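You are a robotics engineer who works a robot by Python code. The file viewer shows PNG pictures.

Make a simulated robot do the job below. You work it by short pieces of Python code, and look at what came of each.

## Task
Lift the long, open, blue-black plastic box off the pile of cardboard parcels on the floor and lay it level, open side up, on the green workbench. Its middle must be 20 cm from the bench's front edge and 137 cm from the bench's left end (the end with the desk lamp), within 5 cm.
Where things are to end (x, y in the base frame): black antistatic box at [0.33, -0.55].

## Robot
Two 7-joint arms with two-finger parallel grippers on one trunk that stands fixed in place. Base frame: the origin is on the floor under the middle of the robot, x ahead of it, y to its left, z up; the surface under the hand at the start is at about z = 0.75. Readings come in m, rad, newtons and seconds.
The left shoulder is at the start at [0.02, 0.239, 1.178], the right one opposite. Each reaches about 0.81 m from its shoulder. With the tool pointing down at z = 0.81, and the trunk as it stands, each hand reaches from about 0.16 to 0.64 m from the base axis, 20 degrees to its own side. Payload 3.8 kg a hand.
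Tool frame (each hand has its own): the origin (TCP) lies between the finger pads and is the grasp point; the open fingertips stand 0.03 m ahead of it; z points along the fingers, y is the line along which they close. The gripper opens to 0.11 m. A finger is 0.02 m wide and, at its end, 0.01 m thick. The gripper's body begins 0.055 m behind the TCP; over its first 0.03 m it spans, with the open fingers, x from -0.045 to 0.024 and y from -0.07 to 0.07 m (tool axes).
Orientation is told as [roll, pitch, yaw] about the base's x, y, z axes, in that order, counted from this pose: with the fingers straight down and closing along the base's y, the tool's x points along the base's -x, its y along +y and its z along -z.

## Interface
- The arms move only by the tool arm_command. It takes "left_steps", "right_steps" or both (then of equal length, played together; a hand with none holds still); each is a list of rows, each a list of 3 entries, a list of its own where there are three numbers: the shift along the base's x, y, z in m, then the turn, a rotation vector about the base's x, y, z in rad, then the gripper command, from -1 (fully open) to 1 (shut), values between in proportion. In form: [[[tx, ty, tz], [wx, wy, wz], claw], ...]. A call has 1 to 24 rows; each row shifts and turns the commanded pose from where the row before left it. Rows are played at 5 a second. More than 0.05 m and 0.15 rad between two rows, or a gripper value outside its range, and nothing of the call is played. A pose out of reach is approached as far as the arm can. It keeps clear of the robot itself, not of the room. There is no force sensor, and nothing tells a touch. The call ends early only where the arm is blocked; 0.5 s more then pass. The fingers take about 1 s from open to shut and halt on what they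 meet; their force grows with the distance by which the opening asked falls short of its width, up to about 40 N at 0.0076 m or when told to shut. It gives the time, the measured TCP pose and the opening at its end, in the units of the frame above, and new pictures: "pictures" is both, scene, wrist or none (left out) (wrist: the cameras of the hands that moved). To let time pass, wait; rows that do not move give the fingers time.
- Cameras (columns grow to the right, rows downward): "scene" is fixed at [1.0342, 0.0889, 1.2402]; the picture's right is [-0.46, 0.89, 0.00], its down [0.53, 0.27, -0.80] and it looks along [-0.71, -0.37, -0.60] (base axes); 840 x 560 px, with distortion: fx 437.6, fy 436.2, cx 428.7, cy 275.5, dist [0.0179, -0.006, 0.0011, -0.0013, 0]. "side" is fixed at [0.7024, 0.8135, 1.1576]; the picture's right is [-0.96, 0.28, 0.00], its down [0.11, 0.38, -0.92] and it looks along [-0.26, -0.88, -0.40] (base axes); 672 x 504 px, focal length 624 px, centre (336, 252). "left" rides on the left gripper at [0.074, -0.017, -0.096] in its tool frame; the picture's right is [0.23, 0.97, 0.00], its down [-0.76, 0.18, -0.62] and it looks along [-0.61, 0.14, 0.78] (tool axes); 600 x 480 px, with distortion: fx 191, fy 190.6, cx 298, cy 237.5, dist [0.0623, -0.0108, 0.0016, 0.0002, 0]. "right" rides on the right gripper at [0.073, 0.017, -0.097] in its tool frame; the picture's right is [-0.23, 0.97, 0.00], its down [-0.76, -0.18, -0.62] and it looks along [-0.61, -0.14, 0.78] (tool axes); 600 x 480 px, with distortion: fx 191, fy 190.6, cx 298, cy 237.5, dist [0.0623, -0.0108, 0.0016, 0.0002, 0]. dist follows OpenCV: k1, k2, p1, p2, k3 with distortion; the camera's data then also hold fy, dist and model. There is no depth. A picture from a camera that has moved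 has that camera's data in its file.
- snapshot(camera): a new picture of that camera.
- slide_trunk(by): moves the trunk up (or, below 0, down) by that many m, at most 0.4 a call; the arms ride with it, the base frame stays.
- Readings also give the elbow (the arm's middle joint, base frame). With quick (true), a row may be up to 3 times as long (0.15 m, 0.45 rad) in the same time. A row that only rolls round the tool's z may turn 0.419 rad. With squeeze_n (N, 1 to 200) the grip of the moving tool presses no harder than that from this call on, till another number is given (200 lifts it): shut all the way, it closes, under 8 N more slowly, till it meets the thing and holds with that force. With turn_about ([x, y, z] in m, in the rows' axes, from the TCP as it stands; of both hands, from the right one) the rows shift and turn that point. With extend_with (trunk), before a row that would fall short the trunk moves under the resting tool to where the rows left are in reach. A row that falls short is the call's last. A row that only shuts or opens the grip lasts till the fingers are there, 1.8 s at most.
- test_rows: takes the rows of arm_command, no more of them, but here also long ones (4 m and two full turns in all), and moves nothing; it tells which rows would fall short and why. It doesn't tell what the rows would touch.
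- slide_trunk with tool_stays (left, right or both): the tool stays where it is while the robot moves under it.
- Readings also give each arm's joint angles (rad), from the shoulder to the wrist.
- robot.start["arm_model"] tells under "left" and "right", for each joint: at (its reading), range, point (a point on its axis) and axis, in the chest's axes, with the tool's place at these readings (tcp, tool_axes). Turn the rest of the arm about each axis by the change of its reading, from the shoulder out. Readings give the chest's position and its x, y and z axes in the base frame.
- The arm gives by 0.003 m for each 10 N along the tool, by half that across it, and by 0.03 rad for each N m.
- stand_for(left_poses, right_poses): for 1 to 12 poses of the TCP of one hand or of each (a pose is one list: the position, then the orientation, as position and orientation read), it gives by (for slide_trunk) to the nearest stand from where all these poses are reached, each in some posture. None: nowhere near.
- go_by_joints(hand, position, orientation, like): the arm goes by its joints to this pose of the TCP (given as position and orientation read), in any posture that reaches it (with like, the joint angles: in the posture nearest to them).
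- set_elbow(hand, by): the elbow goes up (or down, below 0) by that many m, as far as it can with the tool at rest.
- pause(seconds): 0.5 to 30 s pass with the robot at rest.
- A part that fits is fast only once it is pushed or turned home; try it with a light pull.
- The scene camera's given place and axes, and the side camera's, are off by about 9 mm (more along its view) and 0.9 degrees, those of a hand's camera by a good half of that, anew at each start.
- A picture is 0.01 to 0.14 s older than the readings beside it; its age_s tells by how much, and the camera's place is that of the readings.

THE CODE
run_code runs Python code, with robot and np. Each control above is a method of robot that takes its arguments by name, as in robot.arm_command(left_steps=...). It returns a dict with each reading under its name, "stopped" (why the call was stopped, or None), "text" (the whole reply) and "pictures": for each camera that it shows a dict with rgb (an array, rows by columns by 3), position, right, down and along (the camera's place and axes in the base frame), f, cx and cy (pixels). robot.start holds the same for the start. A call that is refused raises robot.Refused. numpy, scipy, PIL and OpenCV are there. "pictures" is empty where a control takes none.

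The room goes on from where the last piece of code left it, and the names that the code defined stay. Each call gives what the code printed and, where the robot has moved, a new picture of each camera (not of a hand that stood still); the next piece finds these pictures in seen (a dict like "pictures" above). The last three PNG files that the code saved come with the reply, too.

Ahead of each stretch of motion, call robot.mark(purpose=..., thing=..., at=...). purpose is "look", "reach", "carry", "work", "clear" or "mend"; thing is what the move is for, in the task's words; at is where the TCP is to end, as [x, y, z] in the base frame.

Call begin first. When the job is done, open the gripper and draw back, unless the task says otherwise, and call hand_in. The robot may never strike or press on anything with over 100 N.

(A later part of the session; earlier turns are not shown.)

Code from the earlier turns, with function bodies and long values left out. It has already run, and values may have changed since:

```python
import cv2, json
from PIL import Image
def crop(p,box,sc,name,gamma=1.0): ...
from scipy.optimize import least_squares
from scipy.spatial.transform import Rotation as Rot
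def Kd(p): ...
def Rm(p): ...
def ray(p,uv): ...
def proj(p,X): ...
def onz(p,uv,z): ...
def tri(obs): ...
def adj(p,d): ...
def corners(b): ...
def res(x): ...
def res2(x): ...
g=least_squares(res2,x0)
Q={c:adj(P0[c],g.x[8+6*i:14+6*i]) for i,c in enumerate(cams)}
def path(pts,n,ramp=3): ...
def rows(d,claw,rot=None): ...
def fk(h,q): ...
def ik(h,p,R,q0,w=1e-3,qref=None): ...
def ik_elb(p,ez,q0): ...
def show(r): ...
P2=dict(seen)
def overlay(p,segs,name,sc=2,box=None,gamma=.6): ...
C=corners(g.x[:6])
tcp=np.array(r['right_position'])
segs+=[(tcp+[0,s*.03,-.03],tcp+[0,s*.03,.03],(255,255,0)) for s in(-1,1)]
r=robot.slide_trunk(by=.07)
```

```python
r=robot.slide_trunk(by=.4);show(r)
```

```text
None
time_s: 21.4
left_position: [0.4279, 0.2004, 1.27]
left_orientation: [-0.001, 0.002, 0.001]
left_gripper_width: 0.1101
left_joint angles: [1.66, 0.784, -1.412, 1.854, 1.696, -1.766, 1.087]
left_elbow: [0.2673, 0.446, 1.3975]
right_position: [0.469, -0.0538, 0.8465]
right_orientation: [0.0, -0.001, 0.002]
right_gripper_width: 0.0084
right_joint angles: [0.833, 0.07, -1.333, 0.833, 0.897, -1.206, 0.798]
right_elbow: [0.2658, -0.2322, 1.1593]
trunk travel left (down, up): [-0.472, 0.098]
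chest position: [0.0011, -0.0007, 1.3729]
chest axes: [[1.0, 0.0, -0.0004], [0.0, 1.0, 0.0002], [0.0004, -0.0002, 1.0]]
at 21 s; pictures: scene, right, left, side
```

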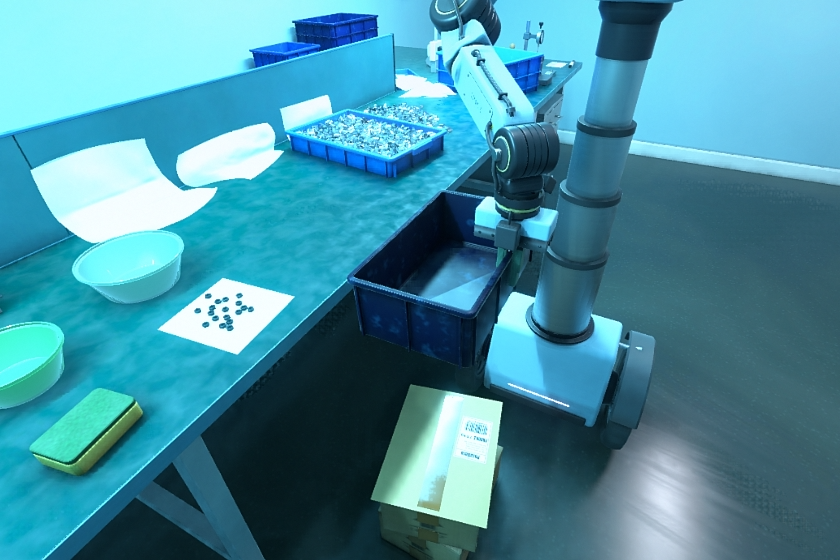

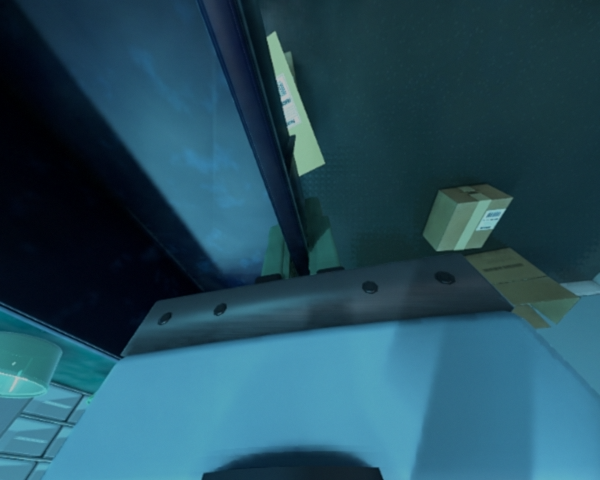

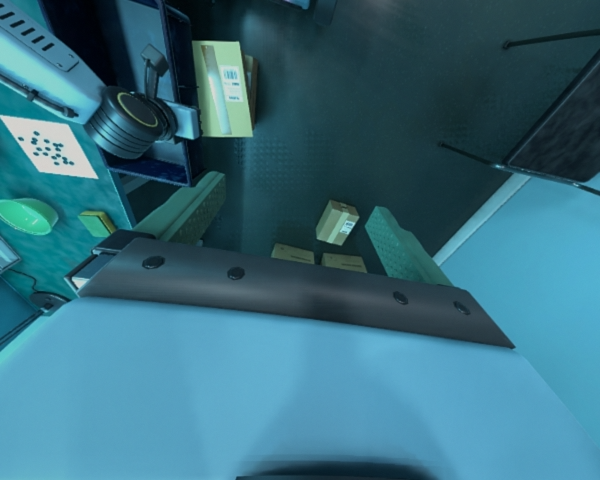

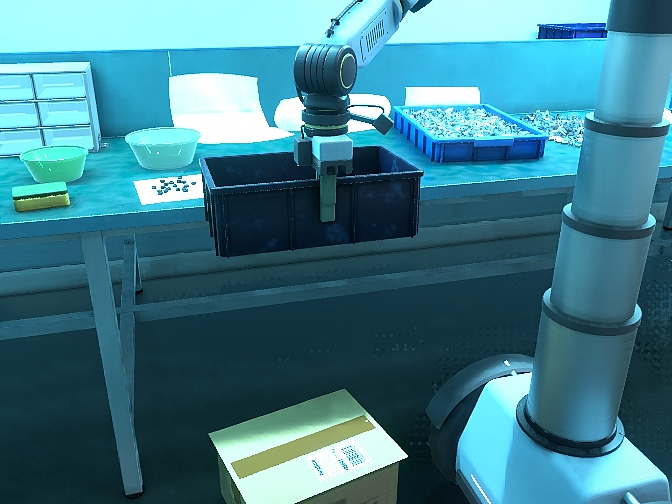

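```python
P4=dict(seen)
crop(P4['scene'],(335,175,535,385),5,'a.png',.6)
crop(P4['side'],(185,130,440,270),5,'b.png',.6)
```

```text
at 21 s; pictures: a.png, b.png
```

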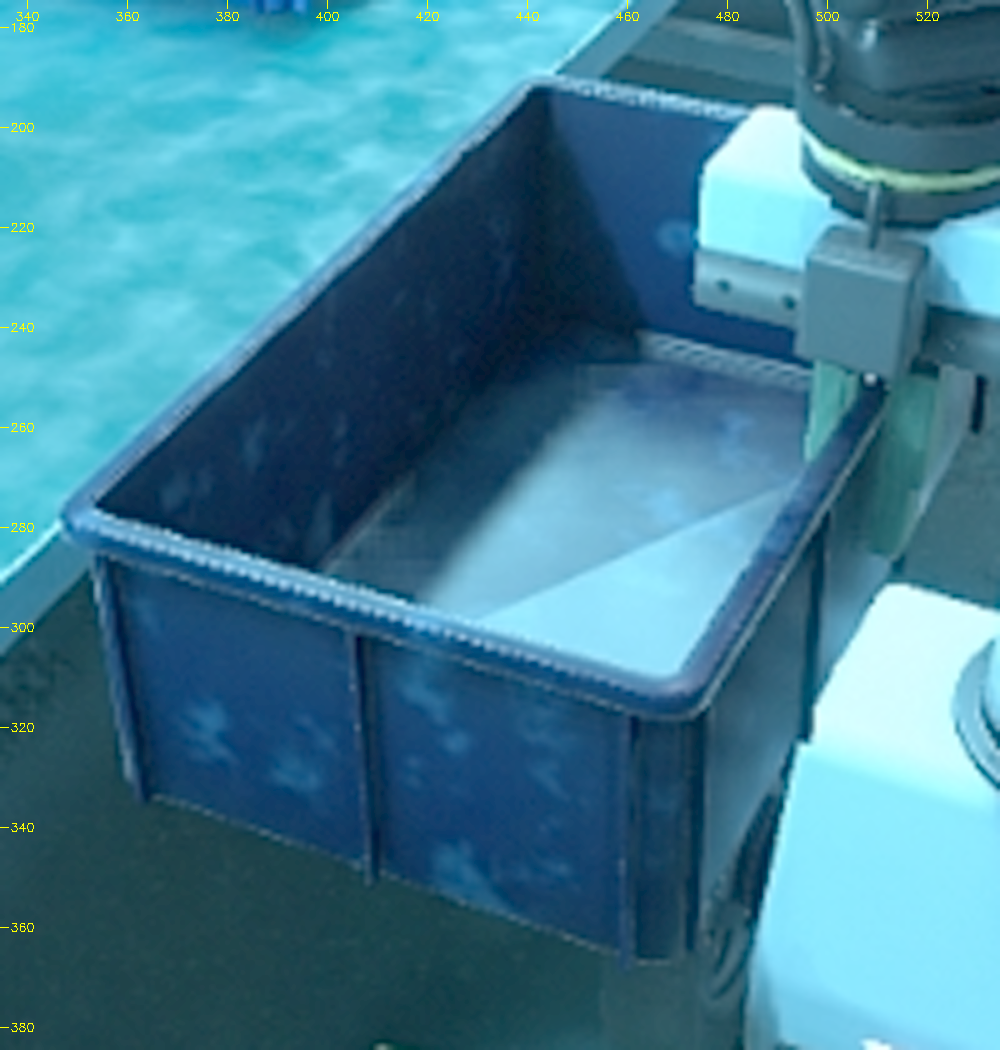

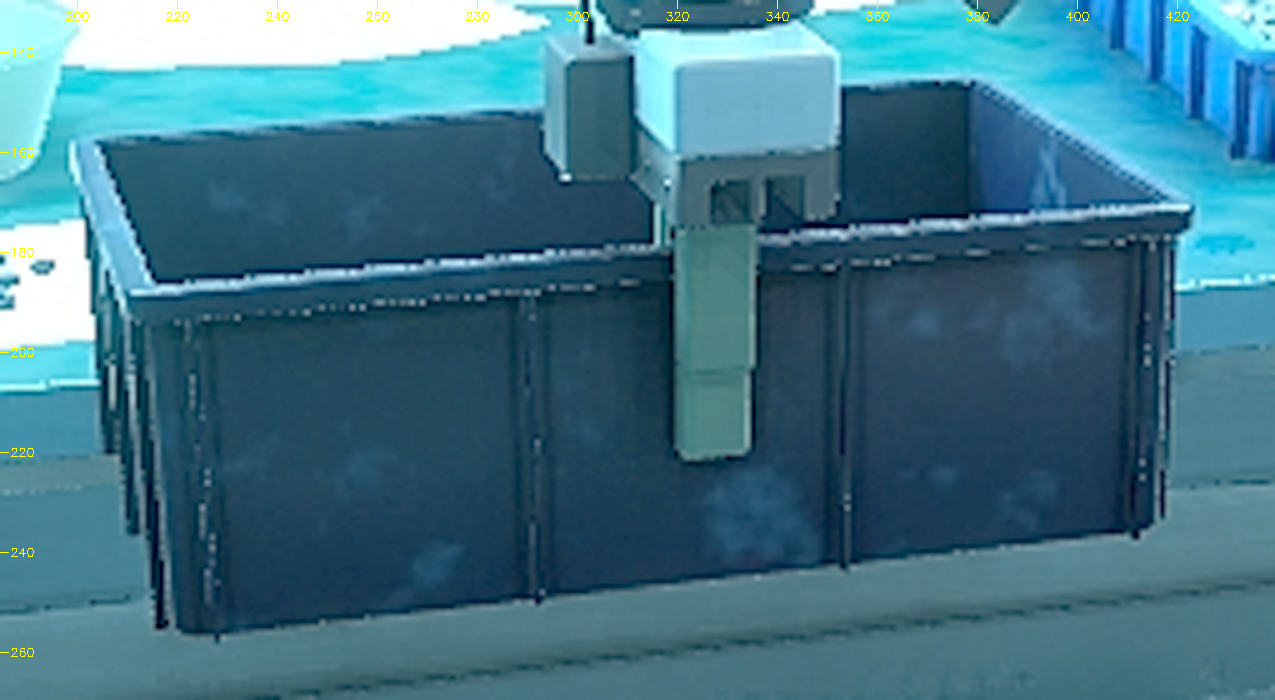

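```python
o={'A':((441,189.7),(380,145.7)),'C':((473,314.5),(210,188)),'D':((346.5,276.5),(199,158)),'ribC':((472.5,364.5),(228,257.5)),'rib2':((495.5,322),(292.3,250.3)),'ribCend':((459.7,368),(216.5,255.3))}
T={}
for k,(a,b) in o.items():
    T[k],e=tri([(Q['scene'],a),(Q['side'],b)]);print(k,T[k].round(4),e)
def fitbox(obs,x0):
    def cs(x):
        R=Rot.from_rotvec(x[3:]).as_matrix()
        return {k:x[:3]+R@np.array([a*.3264/2,e*.1919/2,0]) for k,(a,e) in dict(A=(-1,-1),B=(-1,1),C=(1,1),D=(1,-1)).items()}
    s=least_squares(lambda x:np.concatenate([proj(p,cs(x)[k])[0]-uv for p,k,uv in obs]),x0);return s.x,s.fun
ob=[(Q['scene'],k,o[k][0]) for k in 'ACD']+[(Q['side'],k,o[k][1]) for k in 'ACD']+[(Q['side'],'B',(423,171))]
b,e=fitbox(ob,np.array([.47,-.15,.87,0,0,0]));print(b.round(4),e.round(1))
print(b[:3]-np.array(r['right_position']))
```

```text
A [ 0.3094 -0.2462  0.8666] [array([-0. ,  0.1]), array([ 0., -0.])]
C [ 0.6371 -0.0454  0.8759] [array([ 0.1, -0.8]), array([-0.4,  0.6])]
D [ 0.6359 -0.2416  0.8687] [array([-0.1,  0.6]), array([ 0.2, -0.4])]
ribC [ 0.619  -0.0472  0.765 ] [array([ 0.1, -0.8]), array([-0.5,  0.6])]
rib2 [ 0.5202 -0.0477  0.7656] [array([ 0. , -0.2]), array([-0.1,  0.2])]
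ribCend [ 0.6342 -0.0608  0.7651] [array([ 0. , -0.4]), array([-0.2,  0.3])]
[ 0.4735 -0.145   0.8718  0.0273 -0.0041  0.0116] [ 1.1 -0.1 -0.8 -1.4  0.5  1.1 -0.4 -0.5  0.6  0.7 -0.9 -0.6 -0.2  0.5]
[ 0.00451231 -0.09124779  0.02525469]
at 21 s; pictures: none, as the robot has not moved
```

```python
p=np.array(r['right_position'])
d=path([p,[.46,-.08,.92],[.33,-.46,.93],[.327,-.457,.842]],18,4)
print((p+np.cumsum(d,0)).round(3))
R4=rows(d,1.,[-.03,.003,-.003])
t=robot.test_rows(right_steps=R4)['text'];print(t)
if 'every row' in t:
    r=robot.arm_command(right_steps=R4);show(r)
```

```text
[[ 0.468 -0.056  0.852]
 [ 0.465 -0.065  0.862]
 [ 0.459 -0.083  0.873]
 [ 0.45  -0.109  0.884]
 [ 0.44  -0.139  0.892]
 [ 0.43  -0.169  0.897]
 [ 0.419 -0.199  0.901]
 [ 0.409 -0.229  0.904]
 [ 0.398 -0.26   0.905]
 [ 0.387 -0.29   0.905]
 [ 0.377 -0.321  0.903]
 [ 0.366 -0.351  0.9  ]
 [ 0.355 -0.381  0.895]
 [ 0.345 -0.411  0.886]
 [ 0.336 -0.436  0.874]
 [ 0.33  -0.452  0.86 ]
 [ 0.327 -0.457  0.848]
 [ 0.327 -0.457  0.842]]
every row is in reach
None
time_s: 25.4
left_position: [0.4292, 0.2003, 1.2719]
left_orientation: [-0.001, 0.0, 0.001]
left_gripper_width: 0.1101
left_joint angles: [1.66, 0.784, -1.412, 1.854, 1.695, -1.765, 1.089]
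left_elbow: [0.2657, 0.4457, 1.3986]
right_position: [0.3286, -0.4563, 0.8439]
right_orientation: [-0.033, 0.005, -0.001]
right_gripper_width: 0.0084
right_joint angles: [0.515, 1.1, -1.251, 1.436, 1.119, -0.909, 0.429]
right_elbow: [0.1117, -0.5132, 1.2292]
right joints allow a turn about the tool's z of: [2.618, -3.491]
trunk travel left (down, up): [-0.472, 0.098]
chest position: [-0.0, -0.0006, 1.3742]
chest axes: [[1.0, 0.0, -0.0002], [0.0, 1.0, 0.0003], [0.0002, -0.0003, 1.0]]
at 25 s; pictures: scene, right, side
```

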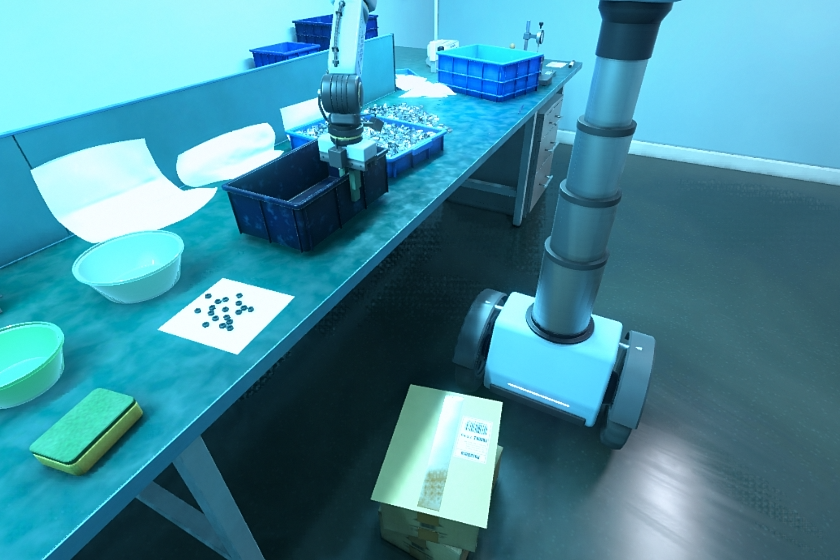

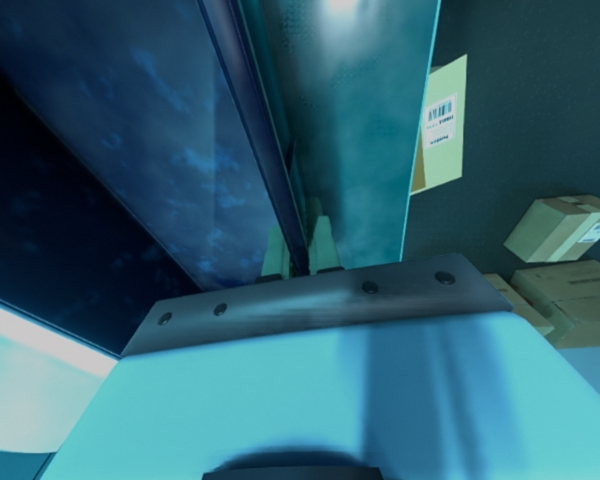

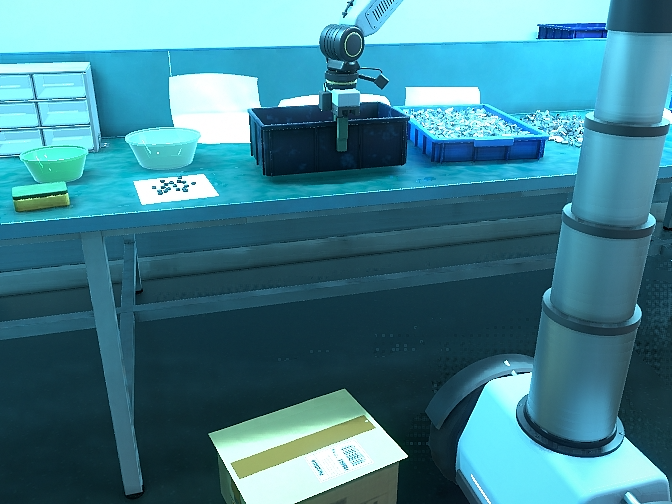

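```python
P5=dict(seen)
crop(P5['scene'],(210,125,410,265),6,'a.png',.6)
crop(P5['side'],(235,90,425,195),6,'b.png',.6)
for n in ('scene','side'): pass
print([onz(P5['right'],uv,.747).round(4) for uv in [(440,0),(419,130),(401,258)]])
```

```text
[array([ 0.2397, -0.3485,  0.747 ]), array([ 0.3112, -0.3486,  0.747 ]), array([ 0.4687, -0.3481,  0.747 ])]
at 25 s; pictures: a.png, b.png
```

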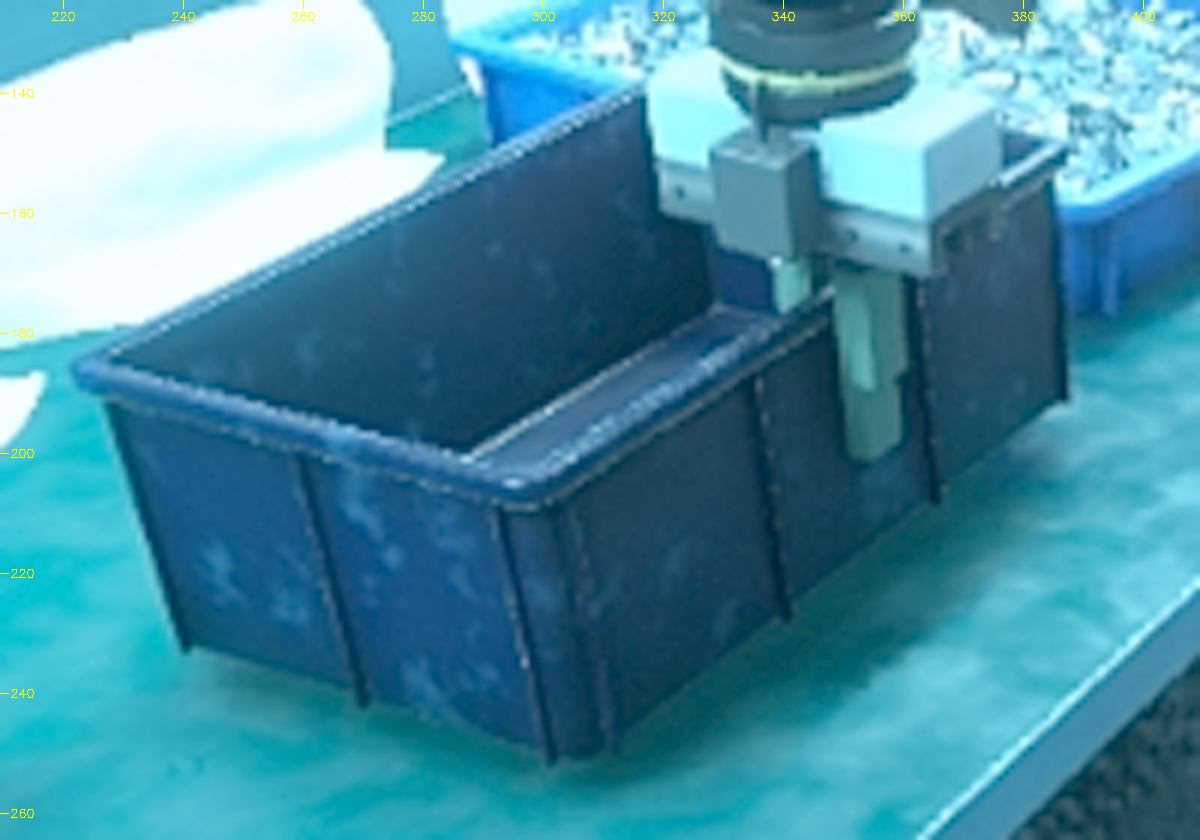

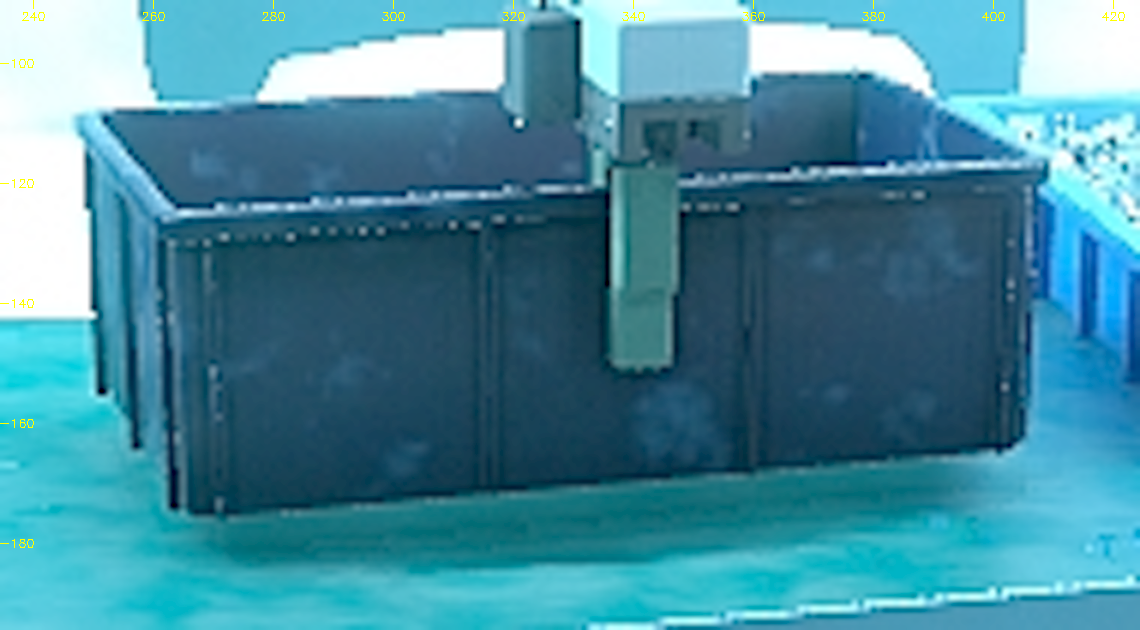

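```python
for k,(a,b) in {'end far':((240.3,233.2),(251.2,155.2)),'end mid':((269.7,242.2),(257.2,164.2)),'end near':((301.3,252),(263.4,174.5)),'side1':((311.3,250),(271.3,175.6)),'side2':((340.5,227.7),(316,171.6)),'side3':((365.5,208.3),(359.8,168)),'side4':((387,191.5),(401.5,164.7)),'D':((221.5,185),(247.5,109.3)),'B':((387.5,149),(409,116.5))}.items():
    X,e=tri([(Q['scene'],a),(Q['side'],b)]);print(k,X.round(4),e)
```

```text
end far [ 0.4904 -0.6361  0.76  ] [array([-0. ,  0.3]), array([ 0.1, -0.2])]
end mid [ 0.49   -0.5539  0.7602] [array([-0.,  0.]), array([-0.,  0.])]
end near [ 0.4906 -0.47    0.7605] [array([-0., -0.]), array([-0.,  0.])]
side1 [ 0.476  -0.4565  0.7608] [array([ 0. , -0.1]), array([-0.1,  0.1])]
side2 [ 0.378  -0.4554  0.7622] [array([ 0. , -0.1]), array([-0.1,  0.1])]
side3 [ 0.2777 -0.4566  0.7623] [array([-0. , -0.1]), array([-0. ,  0.1])]
side4 [ 0.1784 -0.4578  0.7624] [array([-0. ,  0.1]), array([ 0. , -0.1])]
D [ 0.4911 -0.6481  0.8678] [array([-0. ,  1.1]), array([ 0.4, -0.9])]
B [ 0.1679 -0.4546  0.87  ] [array([ 0. , -0.3]), array([-0.1,  0.3])]
at 25 s; pictures: none, as the robot has not moved
```

```python
r=robot.arm_command(right_steps=[[[0,0,-z],[0,0,0],1.] for z in (.006,.006,.0035,.002)]);show(r)
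P6={c:robot.snapshot(camera=c)['pictures'][c] for c in ('scene','side')}
crop(P6['scene'],(210,125,410,265),6,'a.png',.6)
crop(P6['side'],(235,90,425,195),6,'b.png',.6)
```

```text
None
time_s: 26.4
left_position: [0.4289, 0.2005, 1.272]
left_orientation: [-0.001, 0.0, 0.001]
left_gripper_width: 0.1101
left_joint angles: [1.66, 0.784, -1.412, 1.854, 1.695, -1.765, 1.089]
left_elbow: [0.2681, 0.4465, 1.4044]
right_position: [0.3287, -0.457, 0.8263]
right_orientation: [-0.036, -0.001, -0.001]
right_gripper_width: 0.0084
right_joint angles: [0.501, 1.063, -1.253, 1.377, 1.112, -0.878, 0.414]
right_elbow: [0.118, -0.5085, 1.2199]
right joints allow a turn about the tool's z of: [4.538, -3.491]
trunk travel left (down, up): [-0.472, 0.098]
chest position: [-0.0003, -0.0004, 1.3742]
chest axes: [[1.0, 0.0, 0.0], [0.0, 1.0, 0.0001], [0.0, -0.0001, 1.0]]
at 26 s; pictures: scene, right, side, a.png, b.png
```

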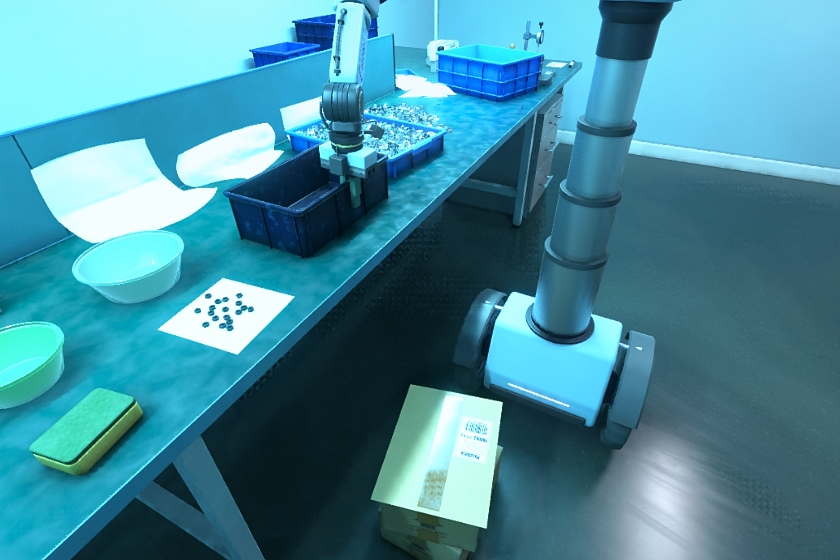

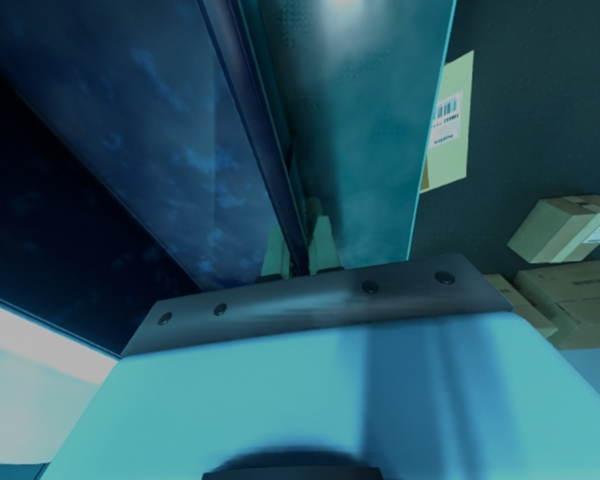

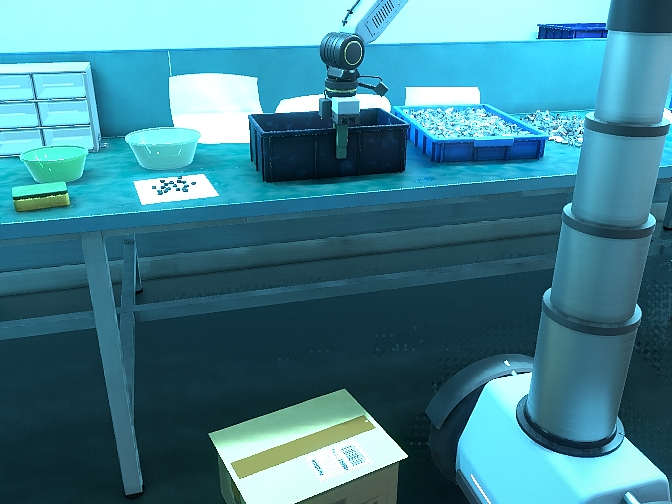

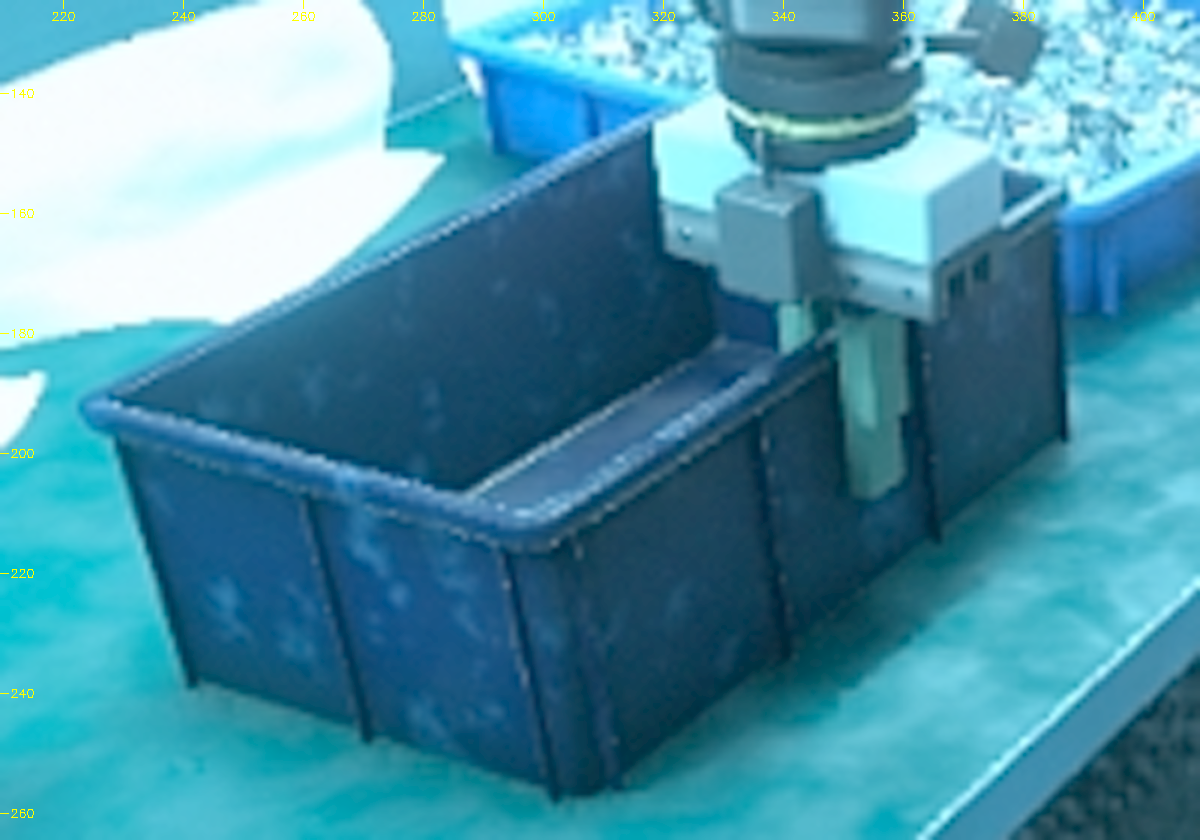

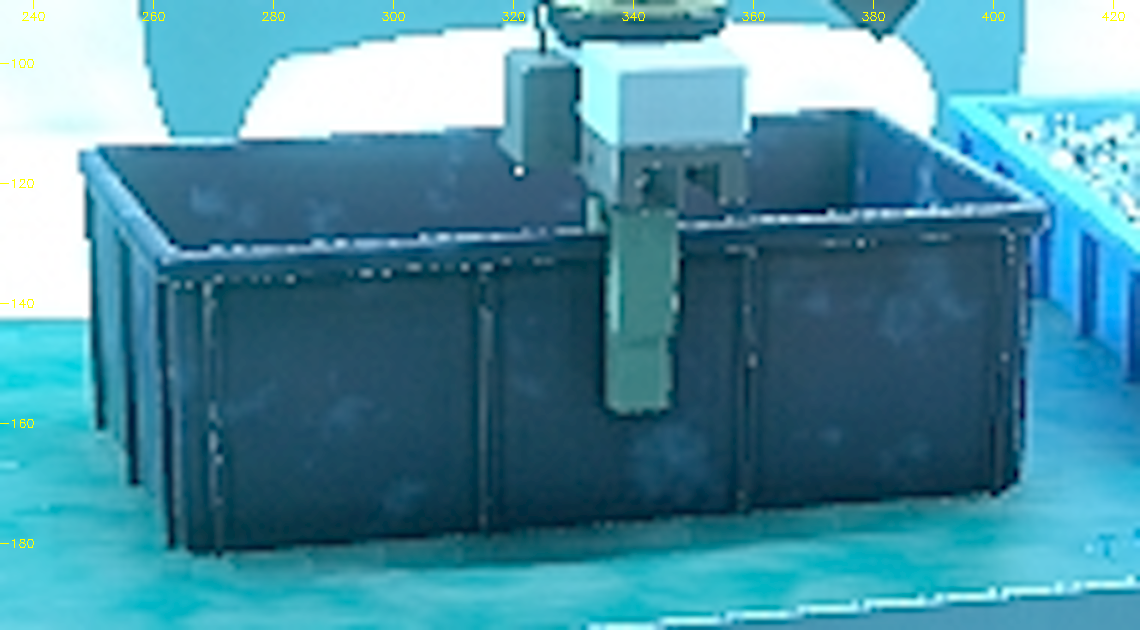

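```python
for k,(a,b) in {'end far':((241.3,239),(251,161.2)),'end mid':((270.5,248.2),(256.5,170.3)),'end near':((302,258),(263,181)),'side1':((312.3,256),(271,182)),'side2':((341,234.5),(315,178.3)),'side3':((365.7,215),(358.8,175)),'side4':((387,198.3),(400.5,172.2))}.items():
    X,e=tri([(Q['scene'],a),(Q['side'],b)]);print(k,X.round(4),e)
print('tray',tri([(Q['scene'],(390,177)),(Q['side'],(437,162))]))
a=P5['right']['rgb'].astype(float).mean(2);b=seen['right']['rgb'].astype(float).mean(2)
for (y0,y1,x0,x1) in [(20,150,100,230),(290,360,0,110)]:
    w=cv2.createHanningWindow((x1-x0,y1-y0),cv2.CV_64F);print(cv2.phaseCorrelate(a[y0:y1,x0:x1].copy(),b[y0:y1,x0:x1].copy(),w))
```

```text
end far [ 0.4913 -0.6375  0.7452] [array([-0. ,  0.4]), array([ 0.1, -0.3])]
end mid [ 0.4921 -0.5537  0.7463] [array([-0. ,  0.1]), array([ 0. , -0.1])]
end near [ 0.4919 -0.4704  0.7462] [array([-0. ,  0.1]), array([ 0. , -0.1])]
side1 [ 0.4773 -0.4558  0.747 ] [array([-0., -0.]), array([-0.,  0.])]
side2 [ 0.3809 -0.4542  0.7473] [array([ 0. , -0.3]), array([-0.2,  0.3])]
side3 [ 0.28   -0.4563  0.7462] [array([ 0. , -0.2]), array([-0.1,  0.2])]
side4 [ 0.1799 -0.4581  0.7446] [array([ 0. , -0.1]), array([-0. ,  0.1])]
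tray (array([ 0.06144297, -0.52003855,  0.74325785]), [array([-0. ,  0.1]), array([ 0. , -0.1])])
((0.6523465097643566, 0.636617317220086), 1.0193260225413405)
((0.11248008472006887, -0.18850930394991394), 0.774405505062153)
at 26 s; pictures: none, as the robot has not moved
```

```python
p=np.array(r['right_position']);end=np.array([.335,-.42,1.0])
robot.mark(purpose="clear",thing="black antistatic box",at=list(map(float,end)))
d=path([p,p+[0,0,.12],end],7,2.5)
R5=[[[0,0,0],[0,0,0],0.]]+rows(d,[-.1,-.2,-.4,-.7,-1,-1,-1],[.03,0,0])
t=robot.test_rows(right_steps=R5)['text'];print(t)
if 'every row' in t:
    r=robot.arm_command(right_steps=R5);show(r)
P7={c:robot.snapshot(camera=c)['pictures'][c] for c in ('scene','side')}
crop(P7['scene'],(210,125,410,265),6,'a.png',.6)
crop(P7['side'],(235,90,425,195),6,'b.png',.6)
```

```text
every row is in reach
None
time_s: 28.8
left_position: [0.429, 0.2008, 1.2719]
left_orientation: [-0.001, 0.0, 0.001]
left_gripper_width: 0.1101
left_joint angles: [1.656, 0.784, -1.414, 1.855, 1.693, -1.763, 1.089]
left_elbow: [0.2681, 0.4465, 1.4044]
right_position: [0.3344, -0.4222, 1.0006]
right_orientation: [-0.008, 0.0, 0.0]
right_gripper_width: 0.1102
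right_joint angles: [0.668, 1.351, -1.148, 1.913, 1.227, -1.204, 0.586]
right_elbow: [0.0895, -0.5483, 1.3092]
right joints allow a turn about the tool's z of: [2.443, -3.491]
trunk travel left (down, up): [-0.472, 0.098]
chest position: [-0.0001, -0.0001, 1.3747]
chest axes: [[1.0, 0.0, 0.0], [0.0, 1.0, -0.0001], [0.0, 0.0001, 1.0]]
at 29 s; pictures: scene, right, side, a.png, b.png
```

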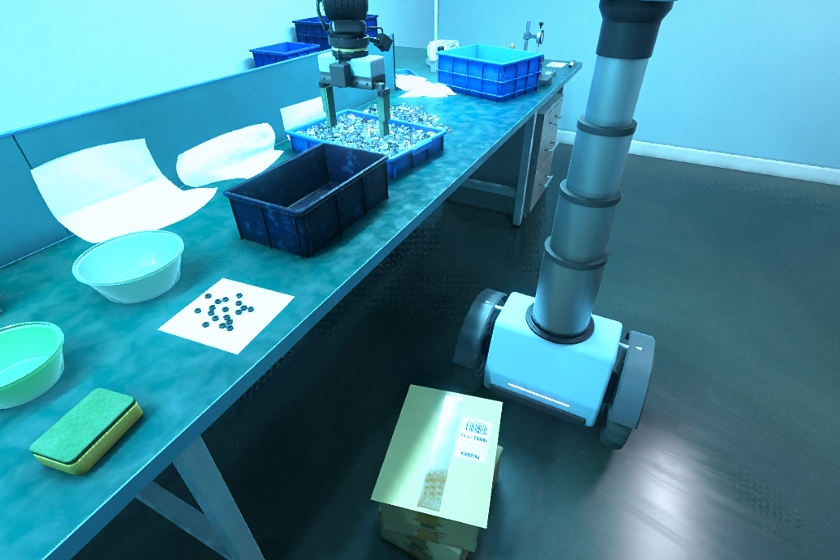

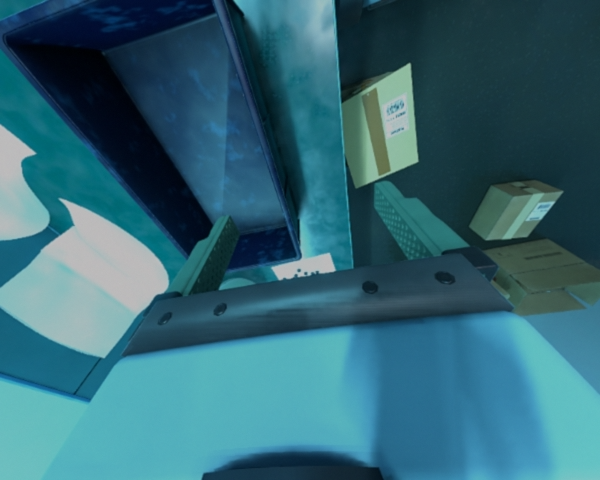

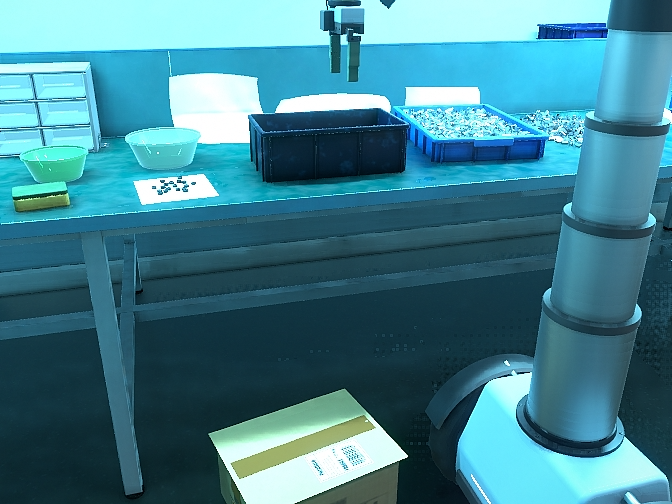

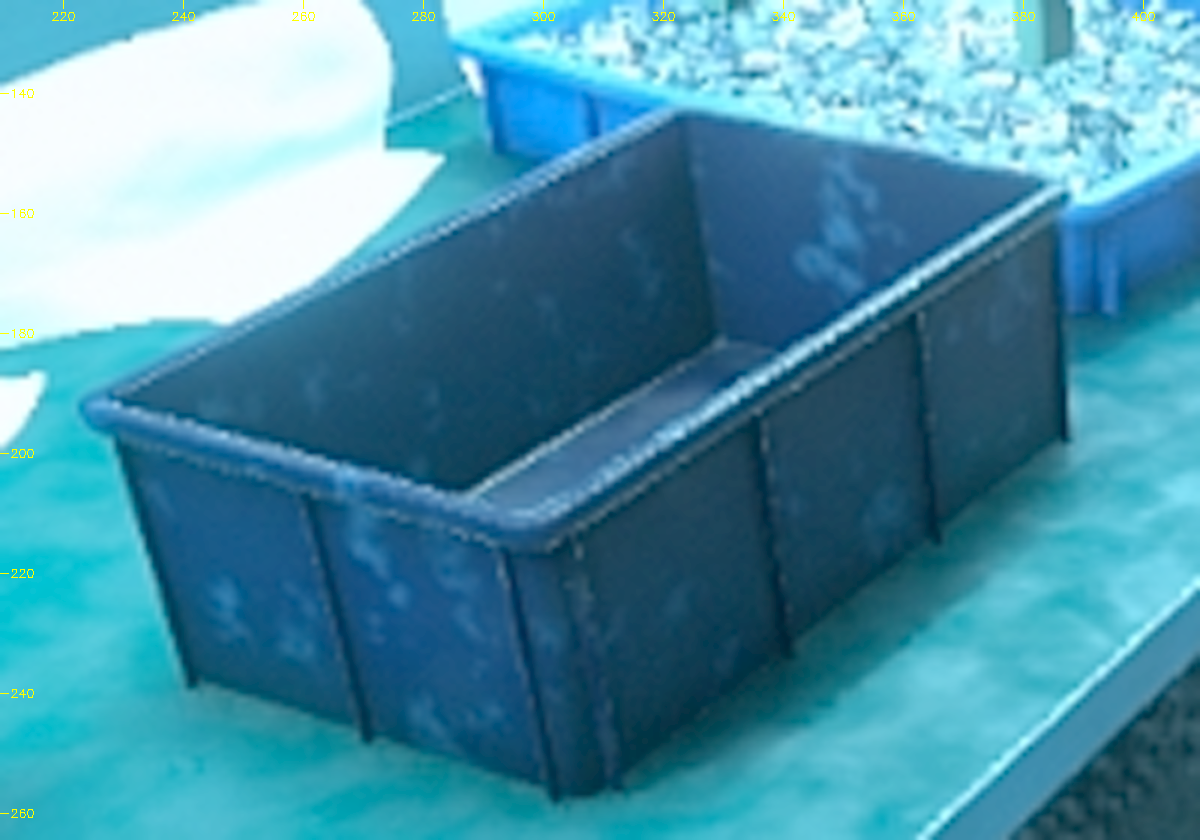

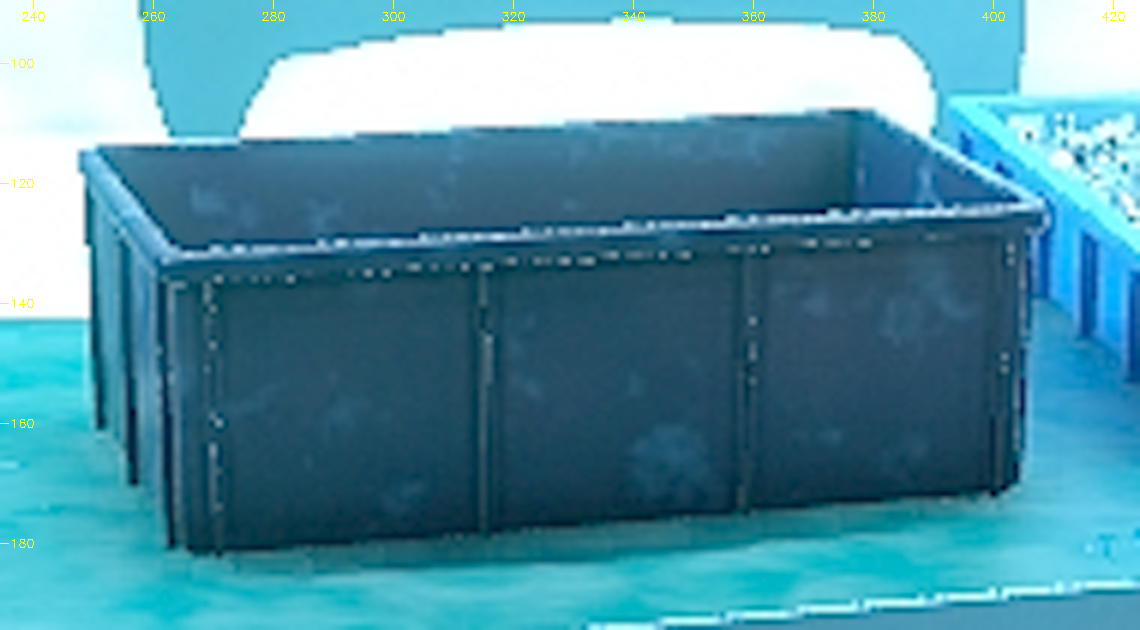

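```python
o={'A':((322,142.5),(379.5,107.7)),'B':((387.5,155.7),(409,123.8)),'C':((298,212.5),(261.5,132)),'D':((223,191),(247.5,114.7))}
ob=[(Q['scene'],k,o[k][0]) for k in o]+[(Q['side'],k,o[k][1]) for k in o]
b,e=fitbox(ob,np.array([.33,-.55,.855,0,0,0]));print(b.round(4),np.abs(e).max().round(1),'from edge',round(-.349-b[1],3))
```

```text
[ 0.3291 -0.5528  0.8543 -0.0053 -0.0055  0.0053] 1.0 from edge 0.204
at 29 s; pictures: none, as the robot has not moved
```

Request:
hand_in()

```text
Handed in.
```

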